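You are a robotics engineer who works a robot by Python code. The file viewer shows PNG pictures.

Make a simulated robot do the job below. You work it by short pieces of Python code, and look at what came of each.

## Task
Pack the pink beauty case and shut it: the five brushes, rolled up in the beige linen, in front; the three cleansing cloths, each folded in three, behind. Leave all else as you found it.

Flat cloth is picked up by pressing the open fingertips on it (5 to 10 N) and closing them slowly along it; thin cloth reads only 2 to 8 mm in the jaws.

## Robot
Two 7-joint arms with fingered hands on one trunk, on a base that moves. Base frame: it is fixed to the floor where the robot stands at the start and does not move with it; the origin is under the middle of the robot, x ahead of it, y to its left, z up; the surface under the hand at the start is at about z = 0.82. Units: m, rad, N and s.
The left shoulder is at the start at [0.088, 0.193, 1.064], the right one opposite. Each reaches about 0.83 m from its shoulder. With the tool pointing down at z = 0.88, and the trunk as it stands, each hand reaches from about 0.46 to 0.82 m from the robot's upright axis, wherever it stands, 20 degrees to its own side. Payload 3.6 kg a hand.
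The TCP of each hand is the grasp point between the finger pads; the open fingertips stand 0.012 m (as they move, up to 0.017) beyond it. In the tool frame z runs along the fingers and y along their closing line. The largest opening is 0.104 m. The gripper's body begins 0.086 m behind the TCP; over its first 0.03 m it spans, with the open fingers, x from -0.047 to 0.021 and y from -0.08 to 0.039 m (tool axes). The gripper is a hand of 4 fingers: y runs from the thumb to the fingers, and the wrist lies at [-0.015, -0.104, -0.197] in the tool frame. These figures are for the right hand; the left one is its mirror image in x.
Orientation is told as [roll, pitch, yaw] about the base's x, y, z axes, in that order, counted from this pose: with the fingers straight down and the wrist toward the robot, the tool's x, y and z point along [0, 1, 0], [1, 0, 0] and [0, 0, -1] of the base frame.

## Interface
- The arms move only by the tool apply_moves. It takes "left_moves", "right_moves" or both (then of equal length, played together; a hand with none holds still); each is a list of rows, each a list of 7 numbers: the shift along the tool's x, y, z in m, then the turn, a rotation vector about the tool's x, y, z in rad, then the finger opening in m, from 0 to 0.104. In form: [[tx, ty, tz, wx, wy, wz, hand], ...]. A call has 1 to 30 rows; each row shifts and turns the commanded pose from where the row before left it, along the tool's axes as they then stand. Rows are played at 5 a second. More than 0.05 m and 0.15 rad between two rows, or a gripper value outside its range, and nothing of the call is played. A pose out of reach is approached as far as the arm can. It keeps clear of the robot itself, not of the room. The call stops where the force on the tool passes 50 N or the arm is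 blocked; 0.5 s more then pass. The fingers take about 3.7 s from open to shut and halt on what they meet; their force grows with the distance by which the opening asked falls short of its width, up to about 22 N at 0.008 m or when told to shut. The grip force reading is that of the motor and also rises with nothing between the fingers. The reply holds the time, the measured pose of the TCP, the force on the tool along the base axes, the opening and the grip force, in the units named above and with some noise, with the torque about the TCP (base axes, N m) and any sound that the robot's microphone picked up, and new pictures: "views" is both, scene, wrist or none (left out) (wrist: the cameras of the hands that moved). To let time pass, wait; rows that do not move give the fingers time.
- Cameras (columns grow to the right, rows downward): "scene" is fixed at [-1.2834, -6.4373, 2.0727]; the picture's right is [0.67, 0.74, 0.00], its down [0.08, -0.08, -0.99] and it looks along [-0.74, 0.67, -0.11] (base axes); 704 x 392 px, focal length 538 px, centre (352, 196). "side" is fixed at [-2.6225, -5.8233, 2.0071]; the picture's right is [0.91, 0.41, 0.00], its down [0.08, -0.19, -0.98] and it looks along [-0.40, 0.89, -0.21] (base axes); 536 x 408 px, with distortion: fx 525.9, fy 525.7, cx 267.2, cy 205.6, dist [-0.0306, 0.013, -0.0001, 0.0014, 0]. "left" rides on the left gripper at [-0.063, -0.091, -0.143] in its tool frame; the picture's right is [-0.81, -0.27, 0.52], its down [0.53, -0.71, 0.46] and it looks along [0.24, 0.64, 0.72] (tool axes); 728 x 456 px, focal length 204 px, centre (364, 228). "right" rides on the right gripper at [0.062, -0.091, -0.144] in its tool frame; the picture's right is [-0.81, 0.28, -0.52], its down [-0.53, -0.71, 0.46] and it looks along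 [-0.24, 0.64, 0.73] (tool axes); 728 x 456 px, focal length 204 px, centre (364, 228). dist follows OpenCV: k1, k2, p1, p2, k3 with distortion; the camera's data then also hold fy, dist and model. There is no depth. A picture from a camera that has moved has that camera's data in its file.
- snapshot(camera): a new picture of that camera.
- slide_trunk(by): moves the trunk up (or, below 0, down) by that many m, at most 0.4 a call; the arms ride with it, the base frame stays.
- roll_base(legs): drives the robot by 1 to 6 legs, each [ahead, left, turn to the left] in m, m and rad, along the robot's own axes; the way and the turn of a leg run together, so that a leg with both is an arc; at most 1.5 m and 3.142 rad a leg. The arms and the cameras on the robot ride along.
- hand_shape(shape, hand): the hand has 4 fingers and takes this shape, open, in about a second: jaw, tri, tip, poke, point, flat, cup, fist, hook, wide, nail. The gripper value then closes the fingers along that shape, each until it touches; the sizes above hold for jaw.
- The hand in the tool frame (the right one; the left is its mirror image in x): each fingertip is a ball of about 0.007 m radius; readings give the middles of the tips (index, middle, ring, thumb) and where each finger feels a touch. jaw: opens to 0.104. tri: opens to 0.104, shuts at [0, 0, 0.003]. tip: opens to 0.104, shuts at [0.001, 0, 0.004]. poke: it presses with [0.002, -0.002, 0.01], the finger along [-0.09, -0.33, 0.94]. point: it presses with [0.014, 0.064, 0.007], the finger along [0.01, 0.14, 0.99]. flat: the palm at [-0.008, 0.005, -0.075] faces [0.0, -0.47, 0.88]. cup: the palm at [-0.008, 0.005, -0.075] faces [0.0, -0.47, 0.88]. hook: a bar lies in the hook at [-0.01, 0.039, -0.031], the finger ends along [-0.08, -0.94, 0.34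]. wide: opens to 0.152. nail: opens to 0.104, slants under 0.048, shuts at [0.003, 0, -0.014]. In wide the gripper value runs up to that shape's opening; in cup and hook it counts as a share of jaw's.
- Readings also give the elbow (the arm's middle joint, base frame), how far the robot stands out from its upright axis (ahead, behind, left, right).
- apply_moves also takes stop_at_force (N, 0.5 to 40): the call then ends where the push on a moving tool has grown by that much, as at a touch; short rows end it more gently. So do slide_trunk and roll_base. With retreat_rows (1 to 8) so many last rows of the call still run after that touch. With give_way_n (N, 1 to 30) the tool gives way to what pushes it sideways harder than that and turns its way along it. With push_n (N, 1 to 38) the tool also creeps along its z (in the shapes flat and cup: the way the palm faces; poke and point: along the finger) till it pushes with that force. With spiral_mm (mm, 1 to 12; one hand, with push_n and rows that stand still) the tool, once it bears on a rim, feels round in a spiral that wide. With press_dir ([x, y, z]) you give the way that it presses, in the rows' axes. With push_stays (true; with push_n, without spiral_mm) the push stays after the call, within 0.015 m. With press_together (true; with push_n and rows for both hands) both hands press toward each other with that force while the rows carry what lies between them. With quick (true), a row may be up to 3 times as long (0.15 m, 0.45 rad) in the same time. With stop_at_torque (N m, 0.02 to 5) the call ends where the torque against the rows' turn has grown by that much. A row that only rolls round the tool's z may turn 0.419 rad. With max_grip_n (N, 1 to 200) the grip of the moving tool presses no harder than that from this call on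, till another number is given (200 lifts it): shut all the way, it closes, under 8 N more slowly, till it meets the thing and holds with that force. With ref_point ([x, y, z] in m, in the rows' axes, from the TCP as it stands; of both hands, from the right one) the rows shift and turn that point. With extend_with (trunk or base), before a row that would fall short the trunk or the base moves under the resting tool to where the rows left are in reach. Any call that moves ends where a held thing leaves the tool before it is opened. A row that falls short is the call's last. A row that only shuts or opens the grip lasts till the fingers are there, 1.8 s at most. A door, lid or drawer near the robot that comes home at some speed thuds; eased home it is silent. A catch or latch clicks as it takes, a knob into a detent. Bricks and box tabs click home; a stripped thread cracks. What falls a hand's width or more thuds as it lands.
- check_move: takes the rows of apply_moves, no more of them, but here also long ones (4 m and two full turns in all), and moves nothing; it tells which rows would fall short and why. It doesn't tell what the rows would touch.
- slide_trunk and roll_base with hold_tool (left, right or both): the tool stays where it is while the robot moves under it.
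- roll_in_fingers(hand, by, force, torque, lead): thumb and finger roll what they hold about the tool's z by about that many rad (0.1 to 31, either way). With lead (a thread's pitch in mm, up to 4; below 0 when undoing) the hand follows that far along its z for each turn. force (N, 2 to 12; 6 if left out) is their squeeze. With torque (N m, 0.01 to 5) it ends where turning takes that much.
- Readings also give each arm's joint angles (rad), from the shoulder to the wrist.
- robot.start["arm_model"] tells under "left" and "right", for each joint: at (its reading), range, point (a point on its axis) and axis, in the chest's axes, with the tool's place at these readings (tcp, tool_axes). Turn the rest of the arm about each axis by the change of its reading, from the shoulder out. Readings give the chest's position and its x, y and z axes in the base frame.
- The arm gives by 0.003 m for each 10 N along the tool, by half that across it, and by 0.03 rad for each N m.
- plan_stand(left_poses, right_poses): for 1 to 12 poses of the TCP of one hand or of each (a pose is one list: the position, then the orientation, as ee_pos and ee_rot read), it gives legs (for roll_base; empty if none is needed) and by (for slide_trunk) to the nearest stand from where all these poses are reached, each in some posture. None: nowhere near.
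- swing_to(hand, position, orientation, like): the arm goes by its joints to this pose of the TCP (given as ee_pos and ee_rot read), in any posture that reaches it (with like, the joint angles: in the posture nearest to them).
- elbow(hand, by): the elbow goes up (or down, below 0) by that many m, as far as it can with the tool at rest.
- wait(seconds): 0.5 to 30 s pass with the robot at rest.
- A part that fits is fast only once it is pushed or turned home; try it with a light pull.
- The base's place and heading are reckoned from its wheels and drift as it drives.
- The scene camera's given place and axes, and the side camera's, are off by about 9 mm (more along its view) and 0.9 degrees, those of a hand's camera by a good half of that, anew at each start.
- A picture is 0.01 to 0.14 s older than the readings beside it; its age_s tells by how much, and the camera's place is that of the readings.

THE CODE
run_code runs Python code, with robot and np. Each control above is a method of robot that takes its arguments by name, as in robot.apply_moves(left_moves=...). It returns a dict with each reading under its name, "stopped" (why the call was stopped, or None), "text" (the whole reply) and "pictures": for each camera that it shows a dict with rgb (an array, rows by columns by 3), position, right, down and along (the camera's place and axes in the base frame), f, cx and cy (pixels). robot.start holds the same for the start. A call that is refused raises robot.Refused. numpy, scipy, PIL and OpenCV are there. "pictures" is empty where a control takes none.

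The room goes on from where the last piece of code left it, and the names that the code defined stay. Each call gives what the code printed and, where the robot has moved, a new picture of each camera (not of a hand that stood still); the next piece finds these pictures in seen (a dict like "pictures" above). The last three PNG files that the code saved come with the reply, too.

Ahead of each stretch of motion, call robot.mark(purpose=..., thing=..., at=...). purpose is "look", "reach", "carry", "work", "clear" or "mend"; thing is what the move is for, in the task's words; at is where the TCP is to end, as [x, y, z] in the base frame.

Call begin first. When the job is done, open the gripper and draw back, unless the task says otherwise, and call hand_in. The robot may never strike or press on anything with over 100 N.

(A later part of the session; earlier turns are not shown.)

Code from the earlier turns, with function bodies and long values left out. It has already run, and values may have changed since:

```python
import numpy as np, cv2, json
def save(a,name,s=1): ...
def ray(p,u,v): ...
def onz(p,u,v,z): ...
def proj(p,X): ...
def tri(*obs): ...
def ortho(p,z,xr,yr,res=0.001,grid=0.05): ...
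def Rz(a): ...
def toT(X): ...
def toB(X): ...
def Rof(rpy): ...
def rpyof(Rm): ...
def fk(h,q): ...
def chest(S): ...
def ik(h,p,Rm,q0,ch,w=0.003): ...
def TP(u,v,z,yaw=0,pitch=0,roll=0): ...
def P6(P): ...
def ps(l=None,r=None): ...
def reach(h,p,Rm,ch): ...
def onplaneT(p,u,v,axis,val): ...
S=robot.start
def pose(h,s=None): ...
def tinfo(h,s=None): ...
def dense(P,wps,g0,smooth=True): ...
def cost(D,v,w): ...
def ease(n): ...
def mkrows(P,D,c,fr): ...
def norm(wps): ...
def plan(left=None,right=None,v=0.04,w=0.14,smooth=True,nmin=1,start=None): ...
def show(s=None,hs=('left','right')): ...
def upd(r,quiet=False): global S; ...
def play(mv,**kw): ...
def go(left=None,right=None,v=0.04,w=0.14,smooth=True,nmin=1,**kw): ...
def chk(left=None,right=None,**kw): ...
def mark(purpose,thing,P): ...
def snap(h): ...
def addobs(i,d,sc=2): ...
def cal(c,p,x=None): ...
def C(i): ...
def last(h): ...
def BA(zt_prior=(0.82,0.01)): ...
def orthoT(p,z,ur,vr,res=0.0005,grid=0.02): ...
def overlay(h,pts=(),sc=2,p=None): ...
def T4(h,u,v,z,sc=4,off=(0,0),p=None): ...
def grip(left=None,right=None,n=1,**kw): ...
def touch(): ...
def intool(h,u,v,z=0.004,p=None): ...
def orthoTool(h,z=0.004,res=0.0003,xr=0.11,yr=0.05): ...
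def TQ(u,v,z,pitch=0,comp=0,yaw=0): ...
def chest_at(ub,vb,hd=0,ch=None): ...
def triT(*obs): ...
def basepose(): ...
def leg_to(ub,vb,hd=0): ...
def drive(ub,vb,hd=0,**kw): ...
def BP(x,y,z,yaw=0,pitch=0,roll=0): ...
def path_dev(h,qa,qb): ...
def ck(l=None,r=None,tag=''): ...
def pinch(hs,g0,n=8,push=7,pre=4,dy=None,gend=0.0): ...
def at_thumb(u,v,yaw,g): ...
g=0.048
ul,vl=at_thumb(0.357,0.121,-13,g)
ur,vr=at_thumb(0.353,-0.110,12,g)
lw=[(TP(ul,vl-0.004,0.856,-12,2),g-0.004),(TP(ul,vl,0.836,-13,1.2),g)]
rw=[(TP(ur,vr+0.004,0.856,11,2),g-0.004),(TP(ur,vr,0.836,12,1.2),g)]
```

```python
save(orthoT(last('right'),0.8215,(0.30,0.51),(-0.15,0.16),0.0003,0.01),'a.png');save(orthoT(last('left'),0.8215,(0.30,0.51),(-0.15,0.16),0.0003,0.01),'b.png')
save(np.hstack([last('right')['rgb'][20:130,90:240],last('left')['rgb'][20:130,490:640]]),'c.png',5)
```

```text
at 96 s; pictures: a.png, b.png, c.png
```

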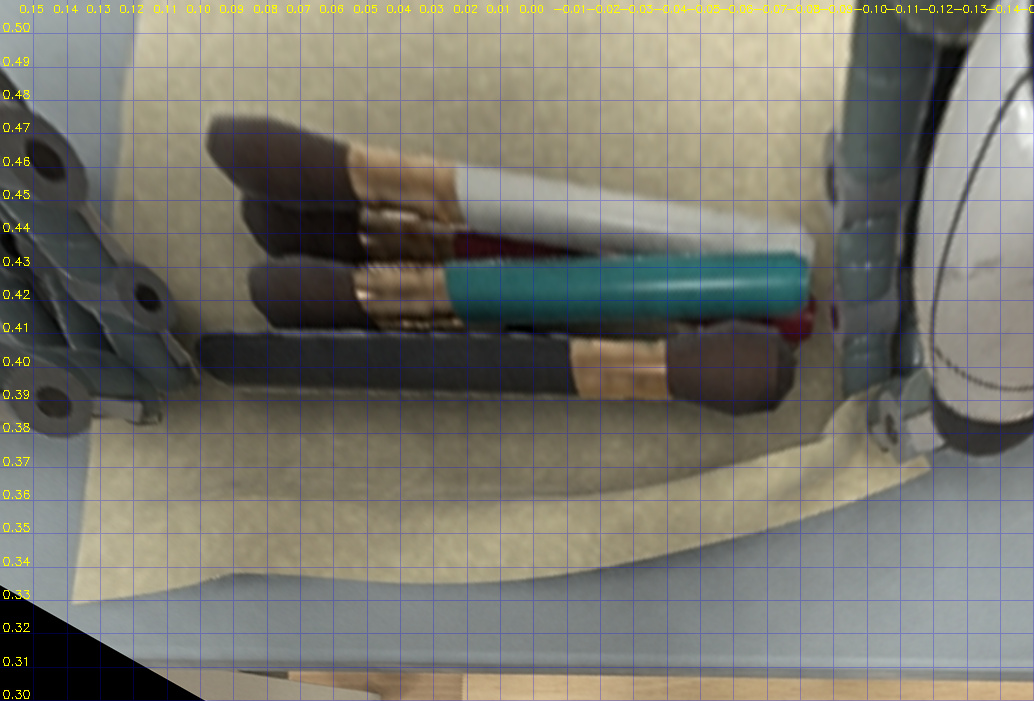

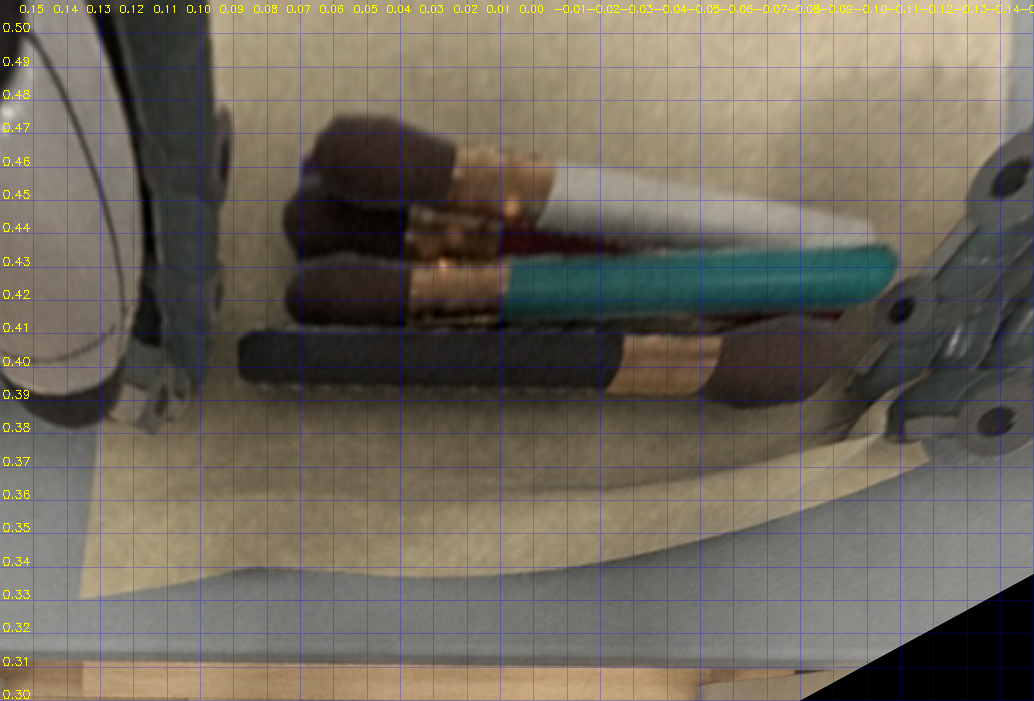

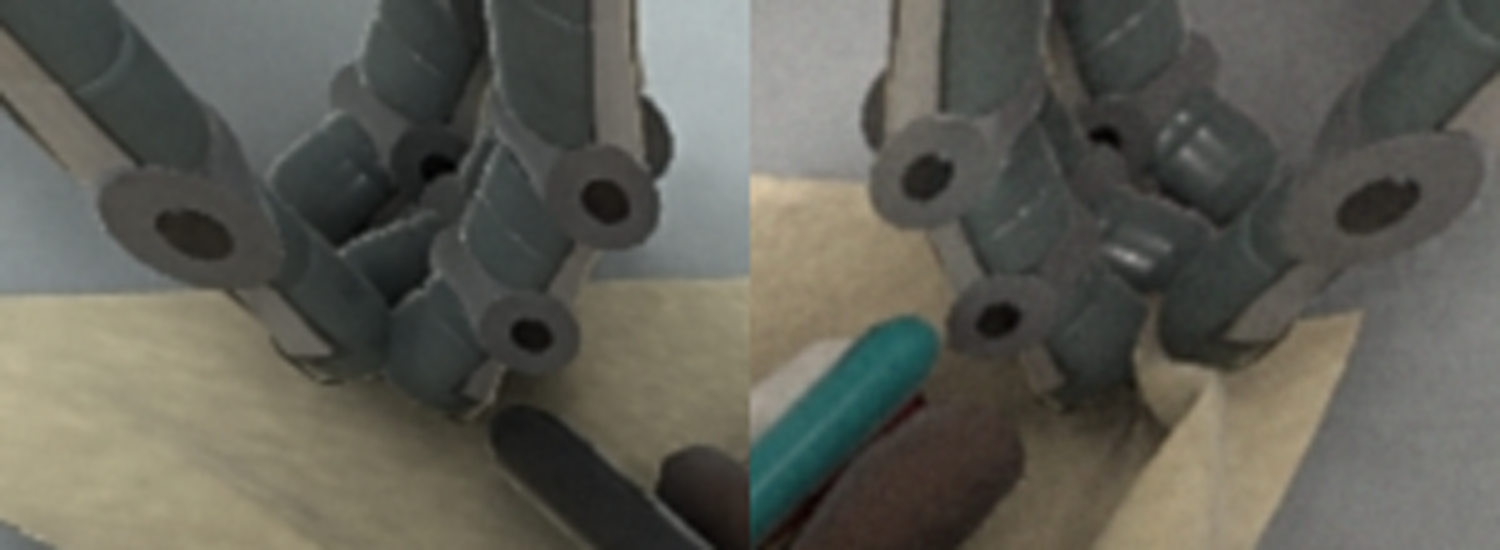

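```python
g=0.048
ul,vl=at_thumb(0.341,0.126,-18,g);print(ul,vl)
lw=[(TP(0.384,0.114,0.845,-15,0),0.022),(TP(ul,vl,0.843,-18,-1),g),TP(ul,vl,0.836,-18,-1)]
ck(lw)
ck([TP(ul,vl,0.84,-22,-1),TP(ul,vl,0.83,-22,-1)])
ck([TP(ul,vl,0.84,-18,-1),TP(ul,vl,0.83,-18,-1)])
```

```text
0.3704827520051498 0.11642047317437663
 | left hand would fall short: row 3, 4, 5 (row 3: joint 4 at its end (1 is at the shoulder); short by 0.003 m and 0.017 rad; the last pose is in reach with the trunk moved by 0.05 m; with extend_with the robot looks for a place from which the rows are in reach)
 | left hand would fall short: row 1, 2 (row 1: joint 4 at its end (1 is at the shoulder); short by 0.003 m and 0.017 rad; the last pose is in reach with the trunk moved by 0.05 m; with extend_with the robot looks for a place from which the rows are in reach)
 | left hand would fall short: row 2 (row 2: joint 4 at its end (1 is at the shoulder); short by 0.013 m and 0.07 rad; the last pose is in reach with the trunk moved by 0.05 m; with extend_with the robot looks for a place from which the rows are in reach)
at 96 s; pictures: scene, side
```

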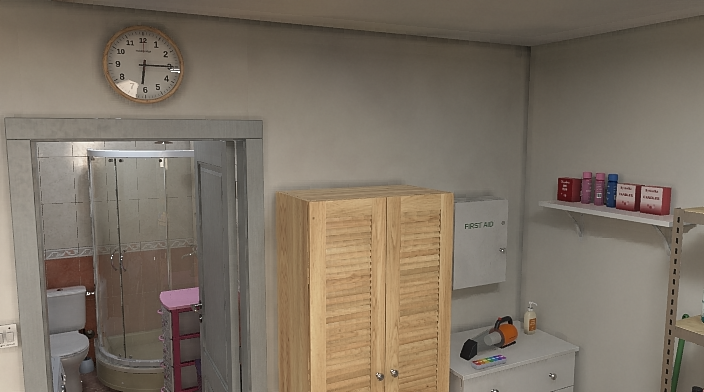

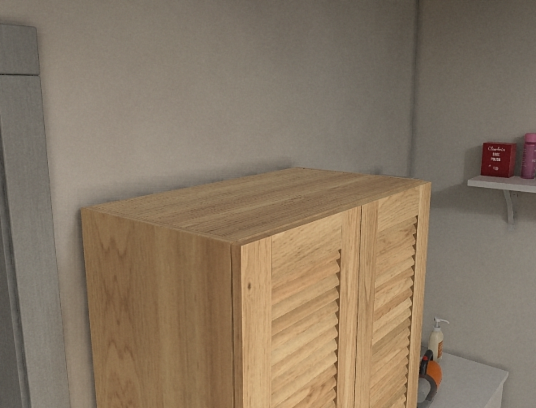

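```python
grip(right=0)
go(left=[(TP(0.386,0.114,0.843,-16,0),0.024)],right=[TP(0.384,-0.103,0.841,12,1)],v=0.008);show()
upd(robot.slide_trunk(by=0.045,hold_tool='both'));show();print(S['chest position'],S['chest axes'],S['trunk travel left (down, up)'])
lw=[(TP(ul,vl,0.843,-18,-1),g),TP(ul,vl,0.836,-18,-1)]
ck(lw+[TP(ul,vl,0.83,-18,-1)])
p=snap('left');save(p['rgb'][30:380,250:728],'b.png',3)
```

```text
left_touch: [[-0.0099, 0.0164, 0.013], -, -, -] | right joints allow a turn about the tool's z of: [1.571, -4.189] | stops so far: 1
   left joints allow a turn about the tool's z of: [4.189, -1.571] | right joints allow a turn about the tool's z of: [1.571, -4.189] | stops so far: 1
left uvz,yaw,pitch,roll [0.386, 0.1148, 0.8407, -15.9, 0.3, 0.1] w 0.023 gf 0.0 F [-1.0, 0.3, -0.5] q [1.953, 0.983, -1.443, 2.501, 0.843, -1.426, 1.258]
right uvz,yaw,pitch,roll [0.3842, -0.1034, 0.8397, 12.1, 1.3, -0.2] w 0.0059 gf 13.5 F [0.3, 0.1, -0.2] q [1.845, 0.942, -1.325, 2.496, 0.836, -1.534, 1.272]
   stops so far: 1
left uvz,yaw,pitch,roll [0.386, 0.1146, 0.8395, -15.9, 0.4, 0.1] w 0.023 gf 0.2 F [-0.5, -0.0, -0.7] q [1.84, 0.976, -1.541, 2.447, 0.691, -1.344, 1.272]
right uvz,yaw,pitch,roll [0.3844, -0.1032, 0.8389, 12.1, 1.3, -0.2] w 0.0059 gf 13.5 F [0.3, 0.4, 0.0] q [1.73, 0.942, -1.419, 2.443, 0.688, -1.445, 1.274]
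[0.0267, 0.0005, 1.1163] [[0.8147, -0.2242, -0.5348], [0.2654, 0.9642, 0.0], [0.5156, -0.1419, 0.845]] [-0.337, 0.199]
 | every row is in reach
at 99 s; pictures: scene, right, left, side, b.png
```

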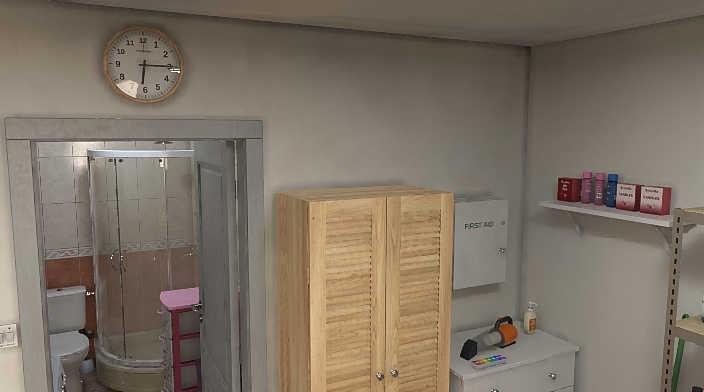

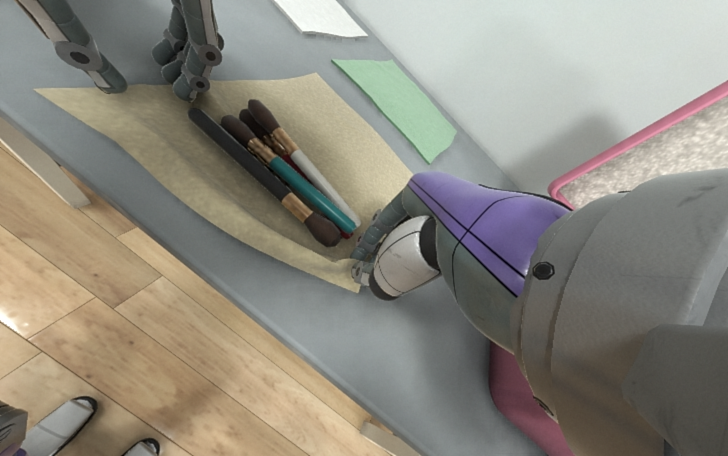

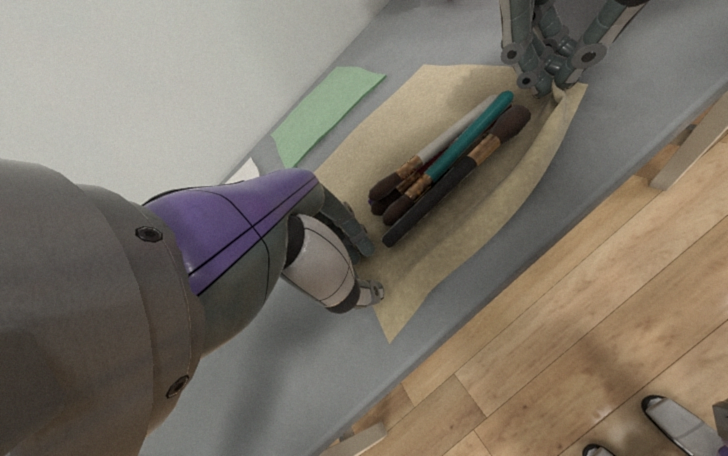

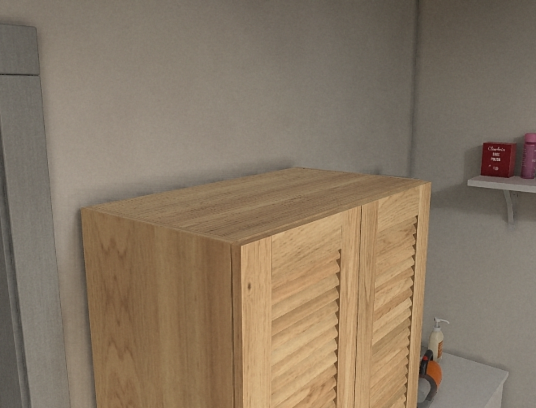

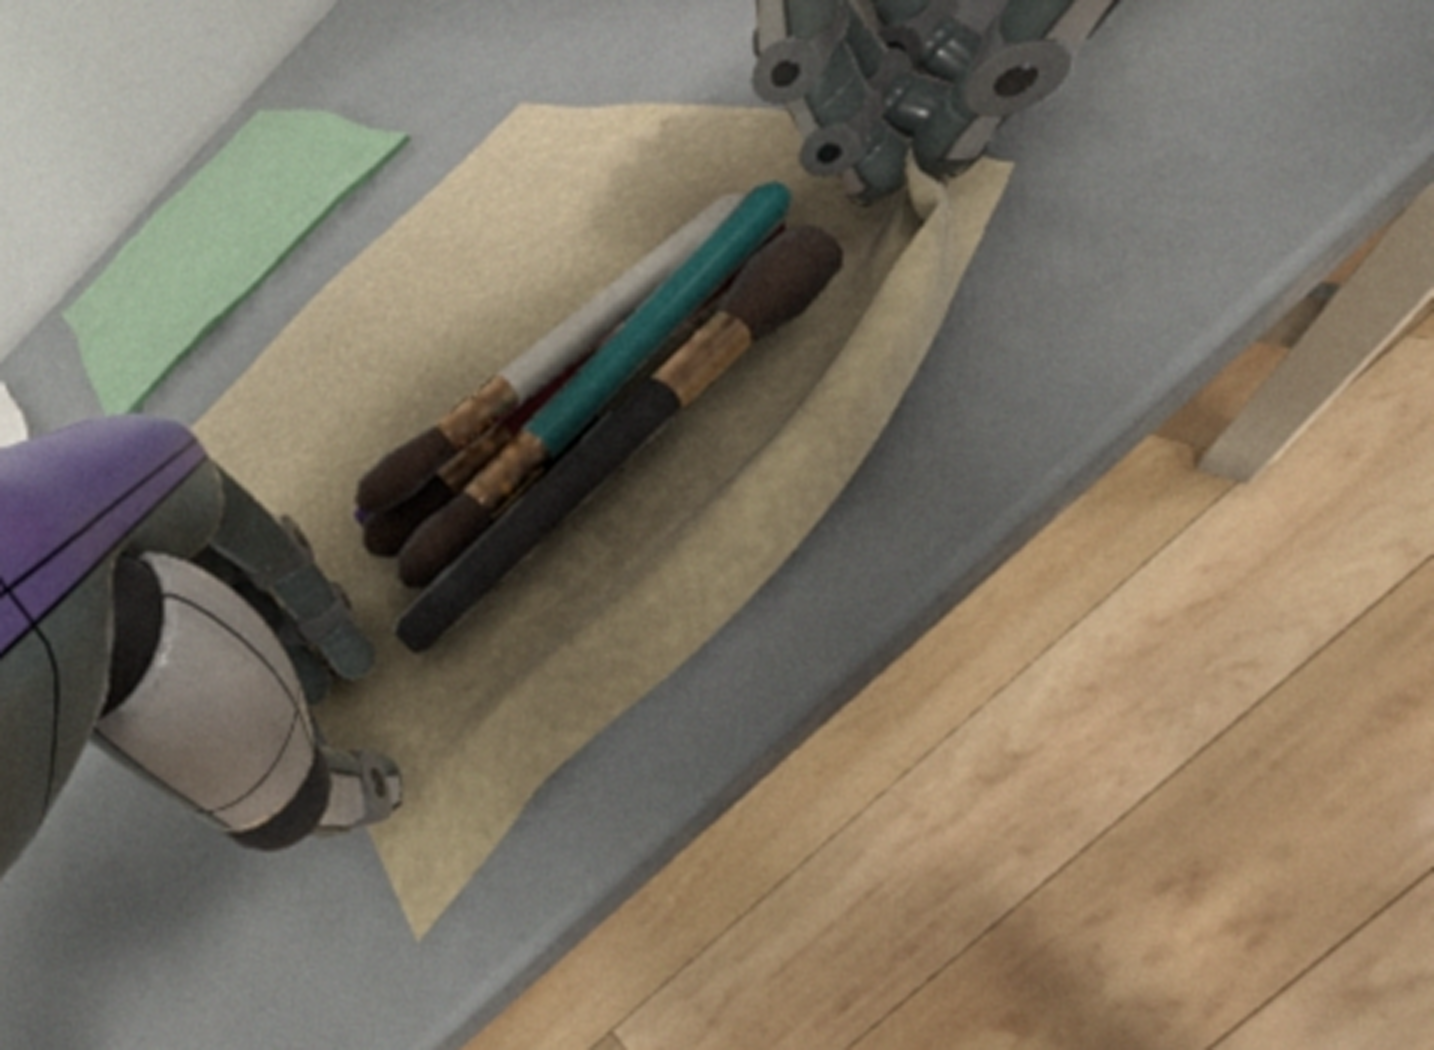

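```python
go(lw,v=0.012);show(hs=['left'])
r=play({'left_moves':[[0,0,0,0,0,0,g]]*4},push_n=7);show(hs=['left']);touch()
r=play({'left_moves':[[0,0.001,0,0,0,0,float(x)] for x in np.linspace(g,0.024,9)[1:]]},push_n=7,views='wrist');show(hs=['left']);touch()
p=snap('right');save(p['rgb'][0:200,0:300],'a.png',4)
```

```text
left joints allow a turn about the tool's z of: [4.189, 0.0] | stops so far: 1
left uvz,yaw,pitch,roll [0.3709, 0.1166, 0.8364, -17.9, -0.9, -0.1] w 0.0472 gf 0.1 F [-0.2, 0.0, 0.0] q [1.806, 1.018, -1.55, 2.506, 0.634, -1.323, 1.269]
   left_touch: [-, -, -, [-0.0033, -0.0356, 0.0119]] | left joints allow a turn about the tool's z of: [4.189, -1.571] | stops so far: 1
left uvz,yaw,pitch,roll [0.371, 0.1162, 0.8325, -17.9, -0.7, -0.1] w 0.048 gf 0.0 F [-1.0, 0.2, 6.6] q [1.796, 1.014, -1.553, 2.498, 0.625, -1.318, 1.267]
left touch [None, None, None, [-0.0033, -0.0356, 0.0119]] tips [[-0.0061, 0.0309, 0.0038], [0.0113, 0.0309, 0.0041], [0.0262, 0.0308, -0.0004], [-0.0004, -0.0318, 0.0032]]
right touch None tips [[0.0062, 0.0094, 0.0029], [-0.0111, 0.0047, 0.0004], [-0.0269, 0.0051, 0.0014], [0.0006, -0.0026, -0.0004]]
   left joints allow a turn about the tool's z of: [4.189, -1.571] | stops so far: 1
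left uvz,yaw,pitch,roll [0.3793, 0.1136, 0.8301, -17.9, -1.4, -0.2] w 0.0222 gf 5.7 F [0.1, 0.3, 3.3] q [1.787, 1.002, -1.552, 2.473, 0.609, -1.3, 1.262]
left touch None tips [[-0.0064, 0.0122, 0.0017], [0.0105, 0.016, 0.0015], [0.0276, 0.0165, 0.001], [-0.0008, -0.0036, -0.0019]]
right touch None tips [[0.0062, 0.0094, 0.0029], [-0.0111, 0.0047, 0.0004], [-0.0269, 0.0051, 0.0014], [0.0006, -0.0026, -0.0004]]
at 104 s; pictures: scene, left, side, a.png
```

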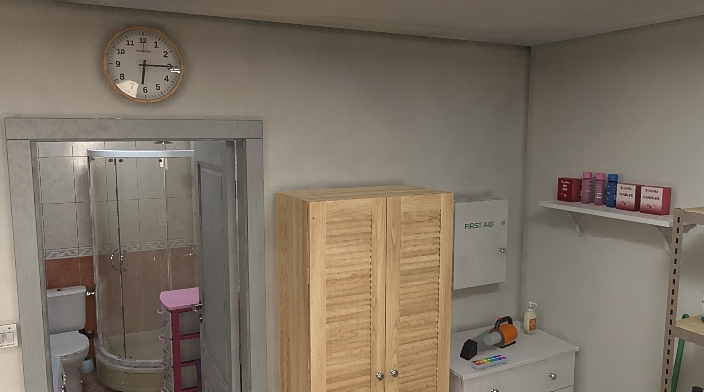

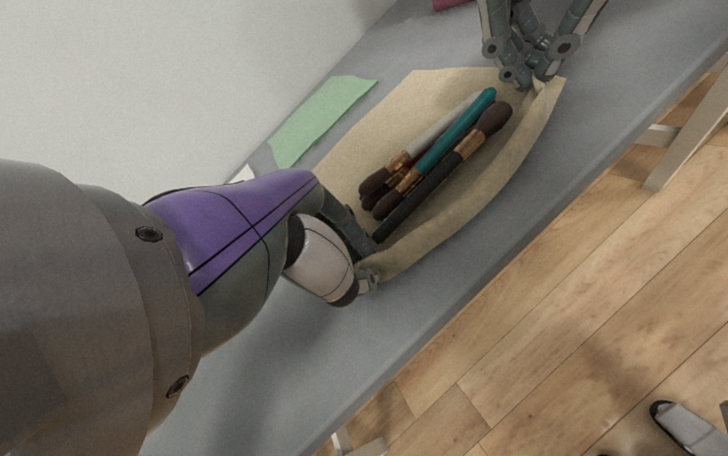

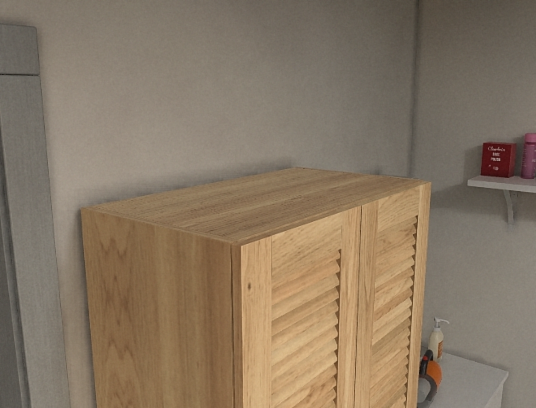

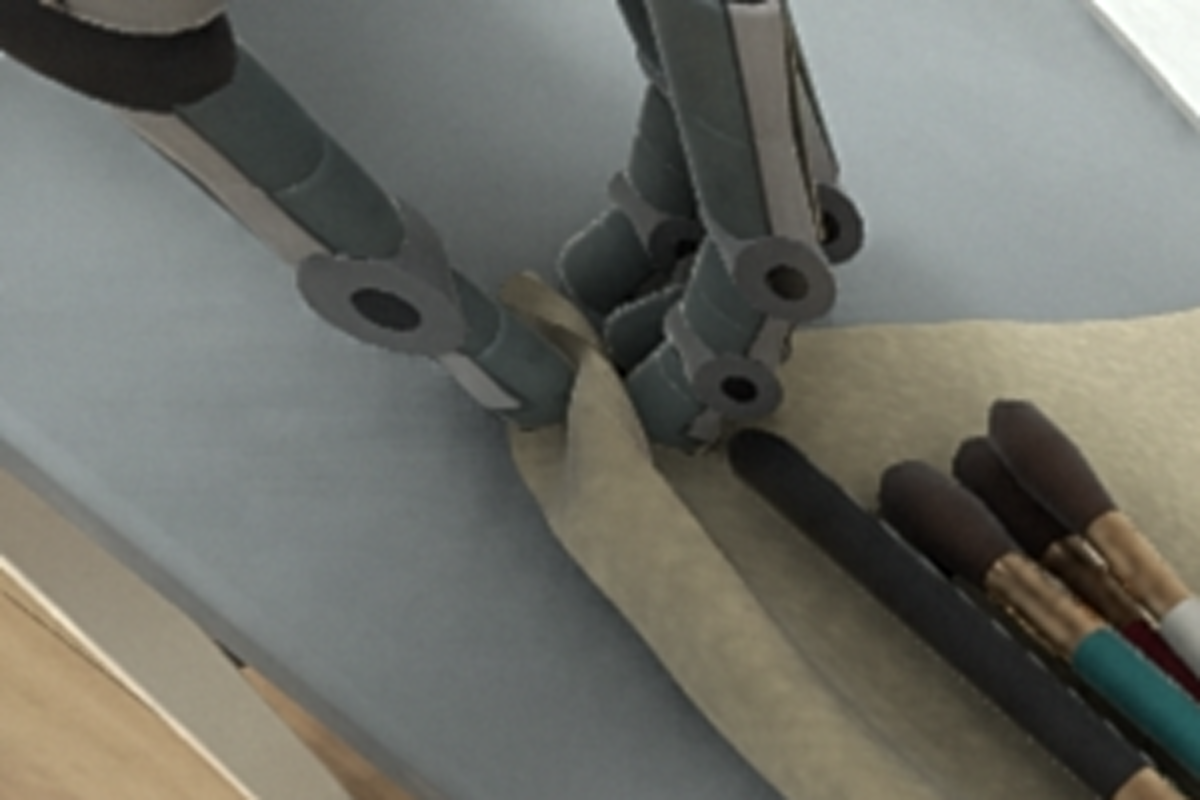

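```python
mark('work','beige linen',TP(0.41,0.114,0.87))
grip(left=0,n=3);show(hs=['left'])
lw=[TQ(0.384,0.114,0.848,0,-17),TQ(0.395,0.115,0.862,5,-15),TQ(0.412,0.115,0.871,10,-14)]
rw=[TQ(0.386,-0.104,0.849,2,12),TQ(0.396,-0.105,0.862,5,12),TQ(0.413,-0.105,0.871,10,12)]
go(lw,rw,v=0.008,w=0.06,views='wrist');show();touch()
def views2(a=(0,380,0,480),b=(0,380,250,728),s=3):
    save(last('right')['rgb'][a[0]:a[1],a[2]:a[3]],'a.png',s);save(last('left')['rgb'][b[0]:b[1],b[2]:b[3]],'b.png',s)
views2()
```

```text
left_touch: [[-0.0084, 0.0085, 0.0116], -, -, -] | left joints allow a turn about the tool's z of: [4.189, -1.571] | stops so far: 1
left uvz,yaw,pitch,roll [0.3788, 0.1131, 0.8307, -18.0, -1.5, -0.3] w 0.0101 gf 14.3 F [-0.7, 0.7, 6.2] q [1.787, 1.004, -1.55, 2.475, 0.607, -1.3, 1.264]
   left joints allow a turn about the tool's z of: [3.84, -2.443] | right joints allow a turn about the tool's z of: [2.443, -3.84] | stops so far: 1
left uvz,yaw,pitch,roll [0.4117, 0.1157, 0.8687, -14.2, 10.1, -2.4] w 0.0035 gf 14.3 F [-1.1, 0.5, -0.2] q [1.93, 0.911, -1.429, 2.251, 1.058, -1.384, 1.127]
right uvz,yaw,pitch,roll [0.4133, -0.1049, 0.8708, 12.1, 9.7, 2.4] w 0.0059 gf 14.2 F [0.4, 0.1, 0.2] q [1.836, 0.894, -1.316, 2.25, 1.03, -1.452, 1.121]
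left touch None tips [[-0.0061, 0.0106, 0.004], [0.0119, 0.0072, 0.0034], [0.0274, 0.0041, 0.0015], [-0.0013, -0.0025, 0.0006]]
right touch None tips [[0.0062, 0.0094, 0.0029], [-0.0111, 0.0047, 0.0004], [-0.0269, 0.0051, 0.0014], [-0.0001, -0.0018, -0.0004]]
at 108 s; pictures: scene, right, left, side, a.png, b.png
```

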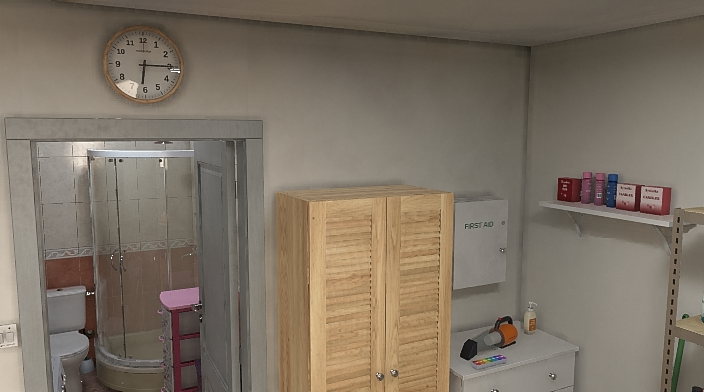

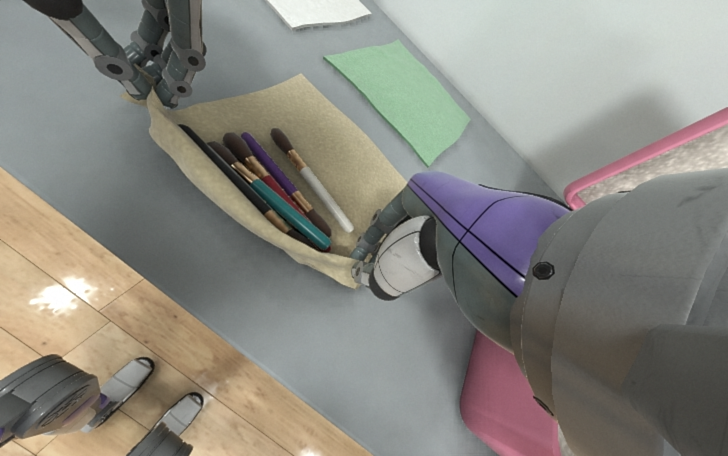

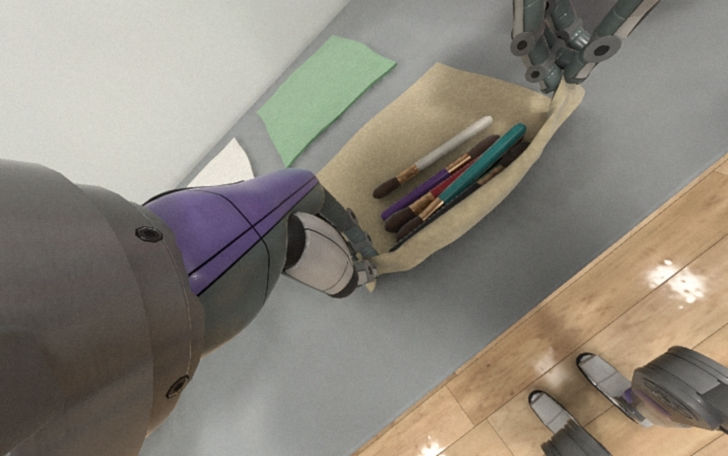

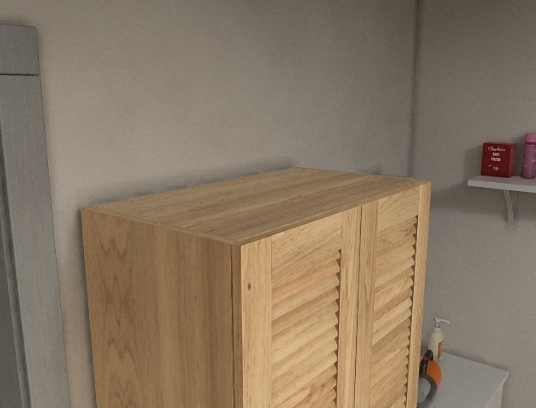

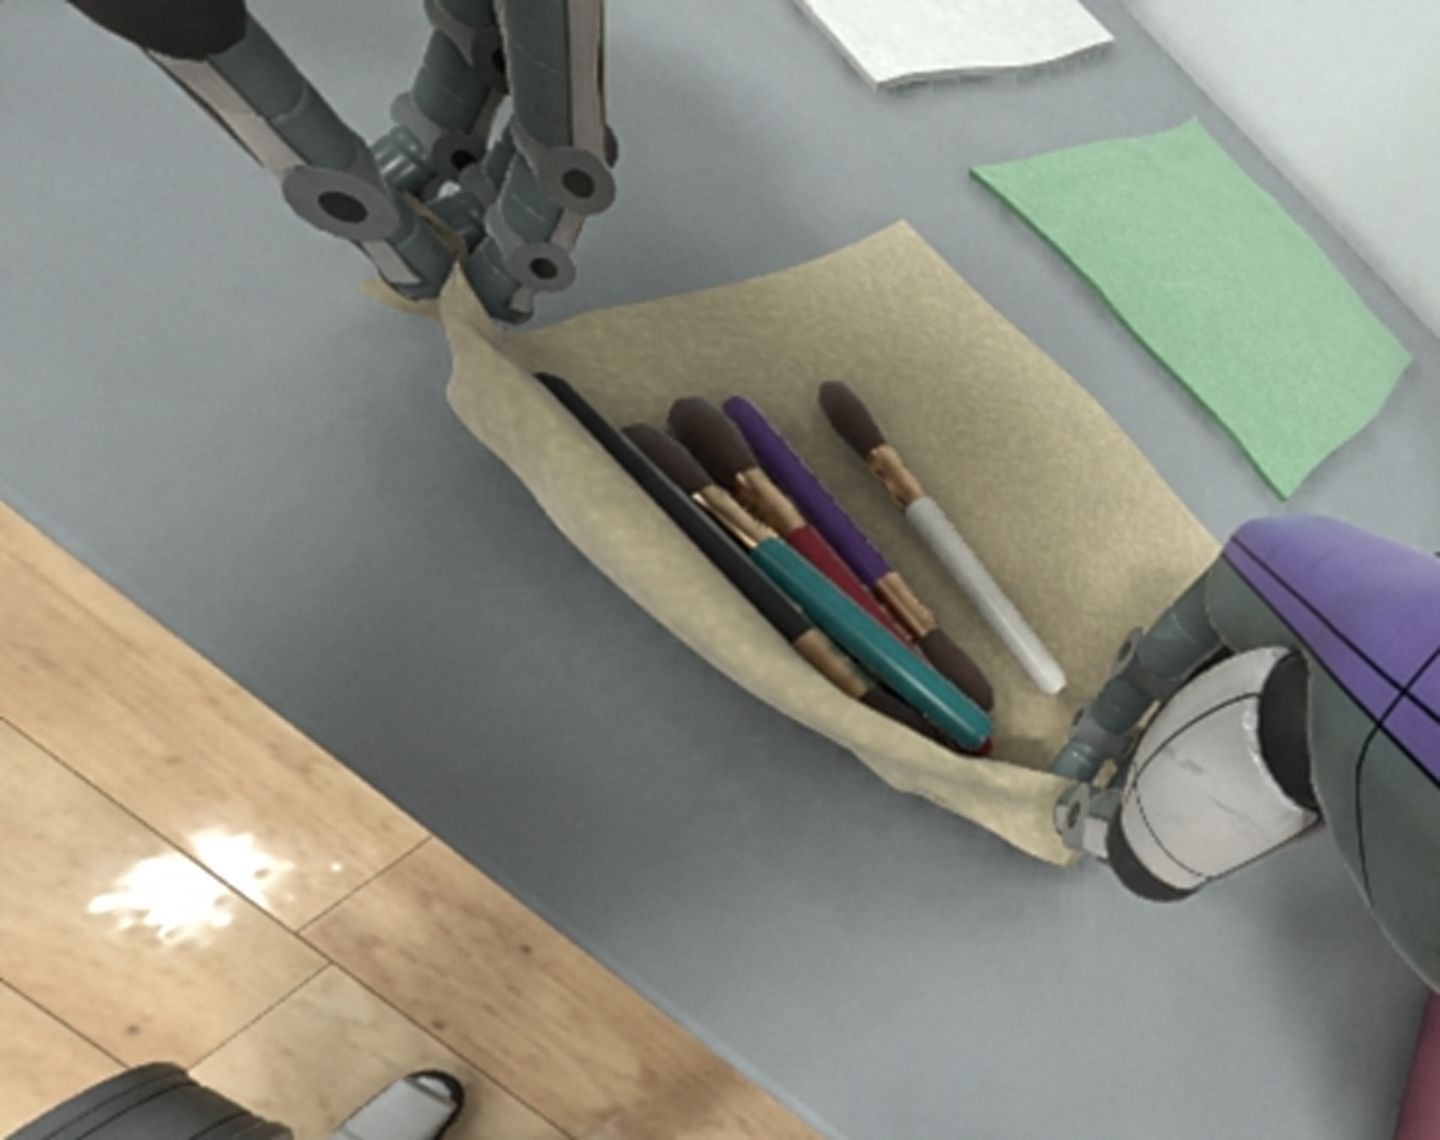

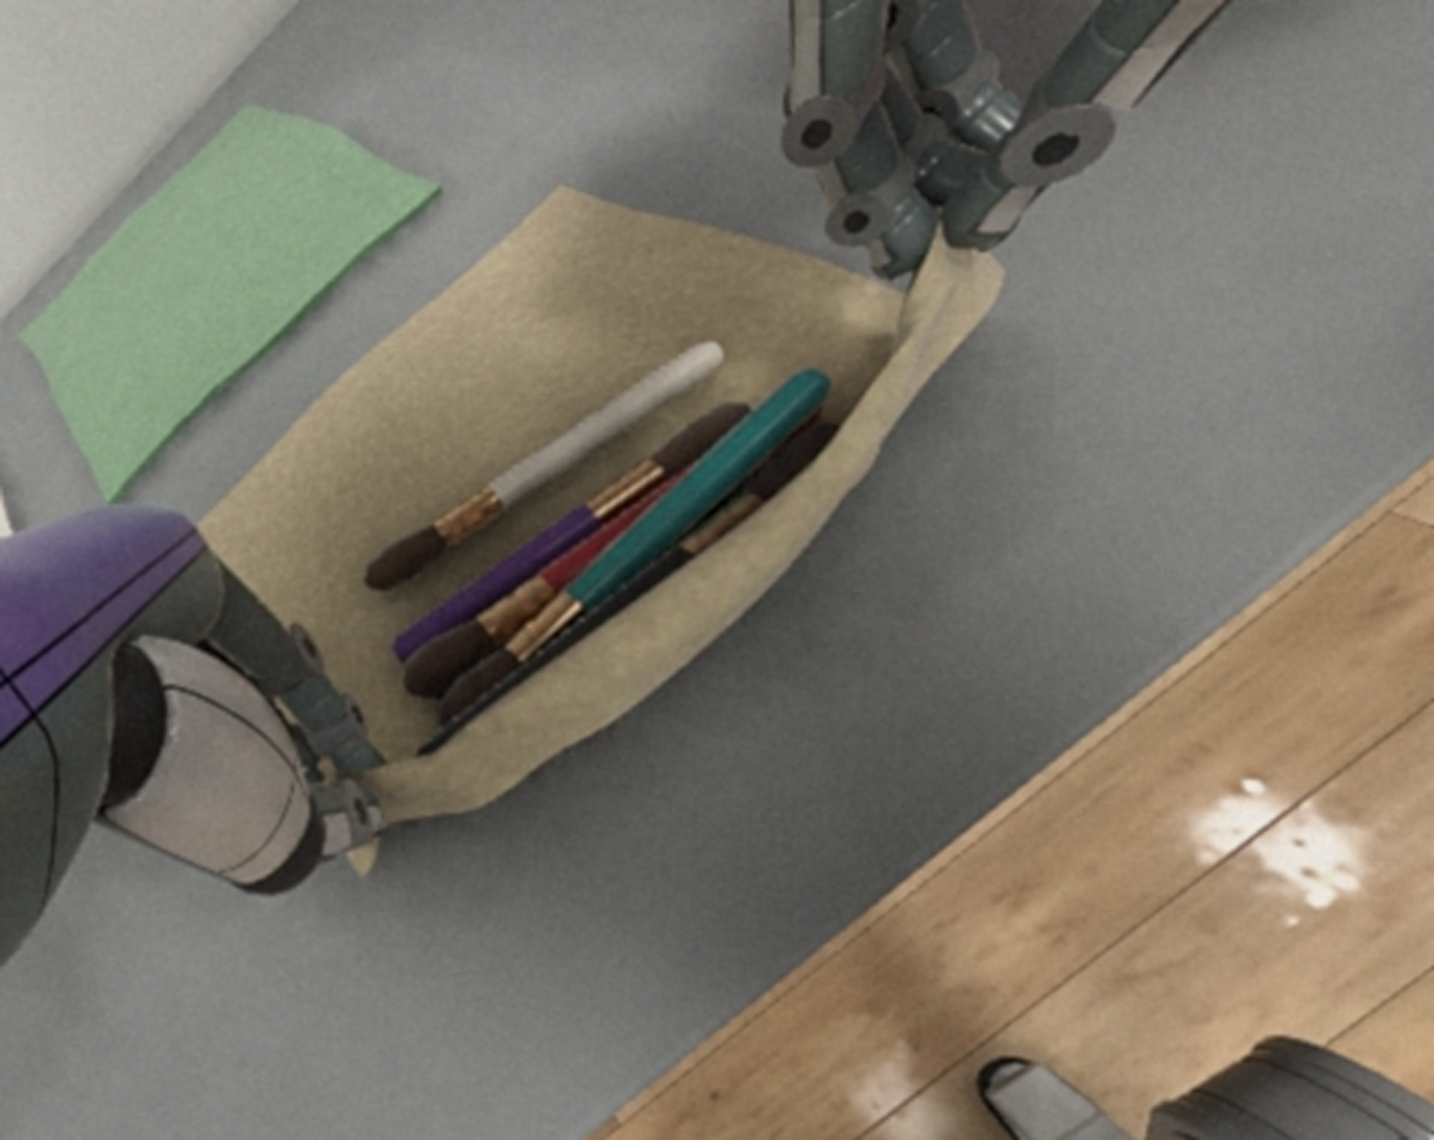

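```python
save(orthoT(last('right'),0.827,(0.36,0.64),(-0.15,0.16),0.0003,0.01),'a.png');save(orthoT(last('left'),0.827,(0.36,0.64),(-0.15,0.16),0.0003,0.01),'b.png')
def tri2(ra,lb,oa=(0,0),ob=(250,0),s=3):
    X,e=tri((last('right'),ra[0]/s+oa[0],ra[1]/s+oa[1]),(last('left'),lb[0]/s+ob[0],lb[1]/s+ob[1]));return toT(X).round(4),round(e[0],4)
print('white',tri2((828,388),(372,578)),tri2((1057,684),(716,350)))
print('teal',tri2((632,430),(445,712)),tri2((980,738),(820,378)))
print('purple',tri2((733,402),(400,650)))
print('red',tri2((682,408),(412,680)))
print('black',tri2((543,378),(425,750)))
```

```text
white (array([0.492 , 0.0597, 0.8335]), 0.0002) (array([ 0.4608, -0.0818,  0.8309]), 0.0)
teal (array([0.4253, 0.0755, 0.8372]), 0.0011) (array([ 0.4181, -0.0726,  0.8463]), 0.0009)
purple (array([0.4592, 0.0716, 0.8329]), 0.0)
red (array([0.4437, 0.0761, 0.8356]), 0.001)
black (array([0.4127, 0.0879, 0.8539]), 0.0012)
at 108 s; pictures: a.png, b.png
```

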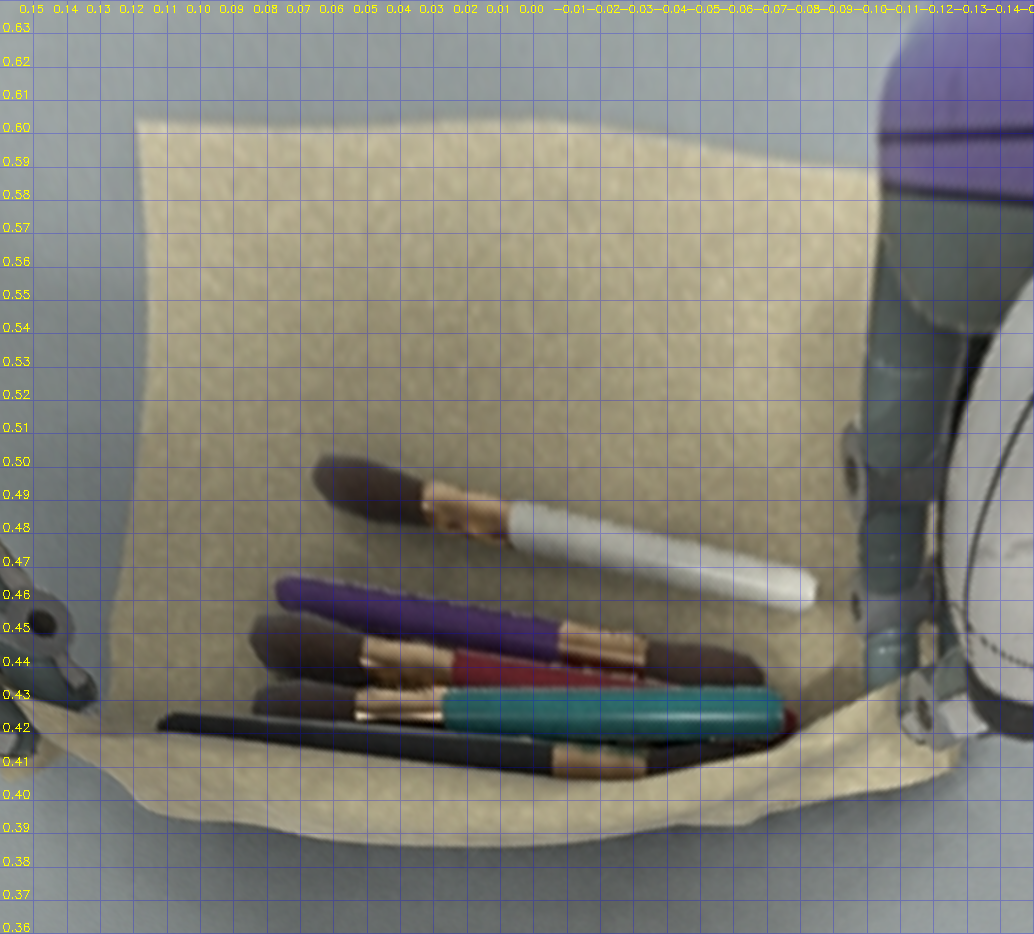

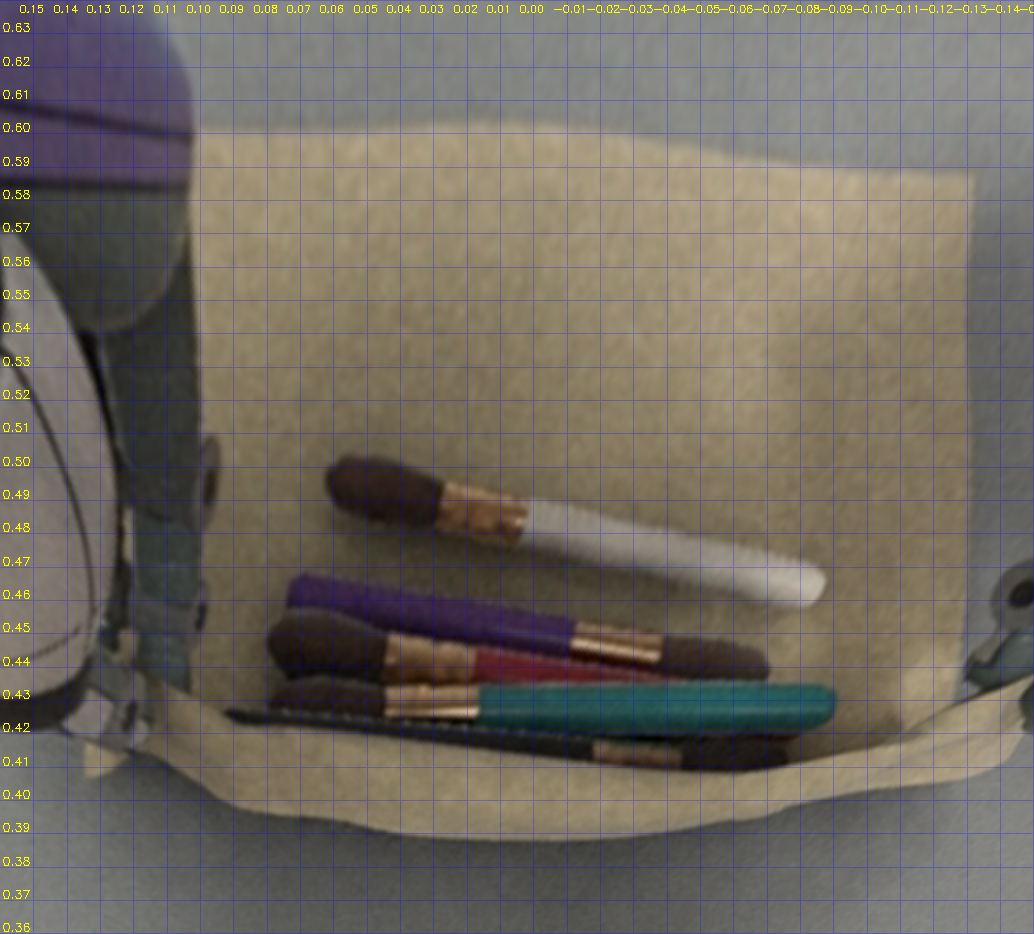

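```python
mark('work','beige linen',TP(0.485,0.118,0.868))
lw=[TQ(0.45,0.118,0.874,17,-13),TQ(0.49,0.118,0.868,24,-12)]
rw=[TQ(0.447,-0.108,0.874,17,12),TQ(0.48,-0.109,0.868,24,12)]
go(lw,rw,v=0.008,w=0.06,views='wrist');show();views2()
```

```text
left joints allow a turn about the tool's z of: [1.92, -2.094] | right joints allow a turn about the tool's z of: [2.094, -1.92] | stops so far: 1
left uvz,yaw,pitch,roll [0.4909, 0.1178, 0.8685, -13.0, 23.2, -5.0] w 0.0035 gf 13.9 F [-0.5, -0.0, -0.6] q [1.983, 0.703, -1.412, 1.707, 1.346, -1.422, 0.817]
right uvz,yaw,pitch,roll [0.4799, -0.1091, 0.8679, 13.0, 23.7, 5.1] w 0.0059 gf 13.8 F [-0.0, 0.5, 0.1] q [1.904, 0.71, -1.309, 1.744, 1.306, -1.489, 0.81]
at 111 s; pictures: scene, right, left, side, a.png, b.png
```

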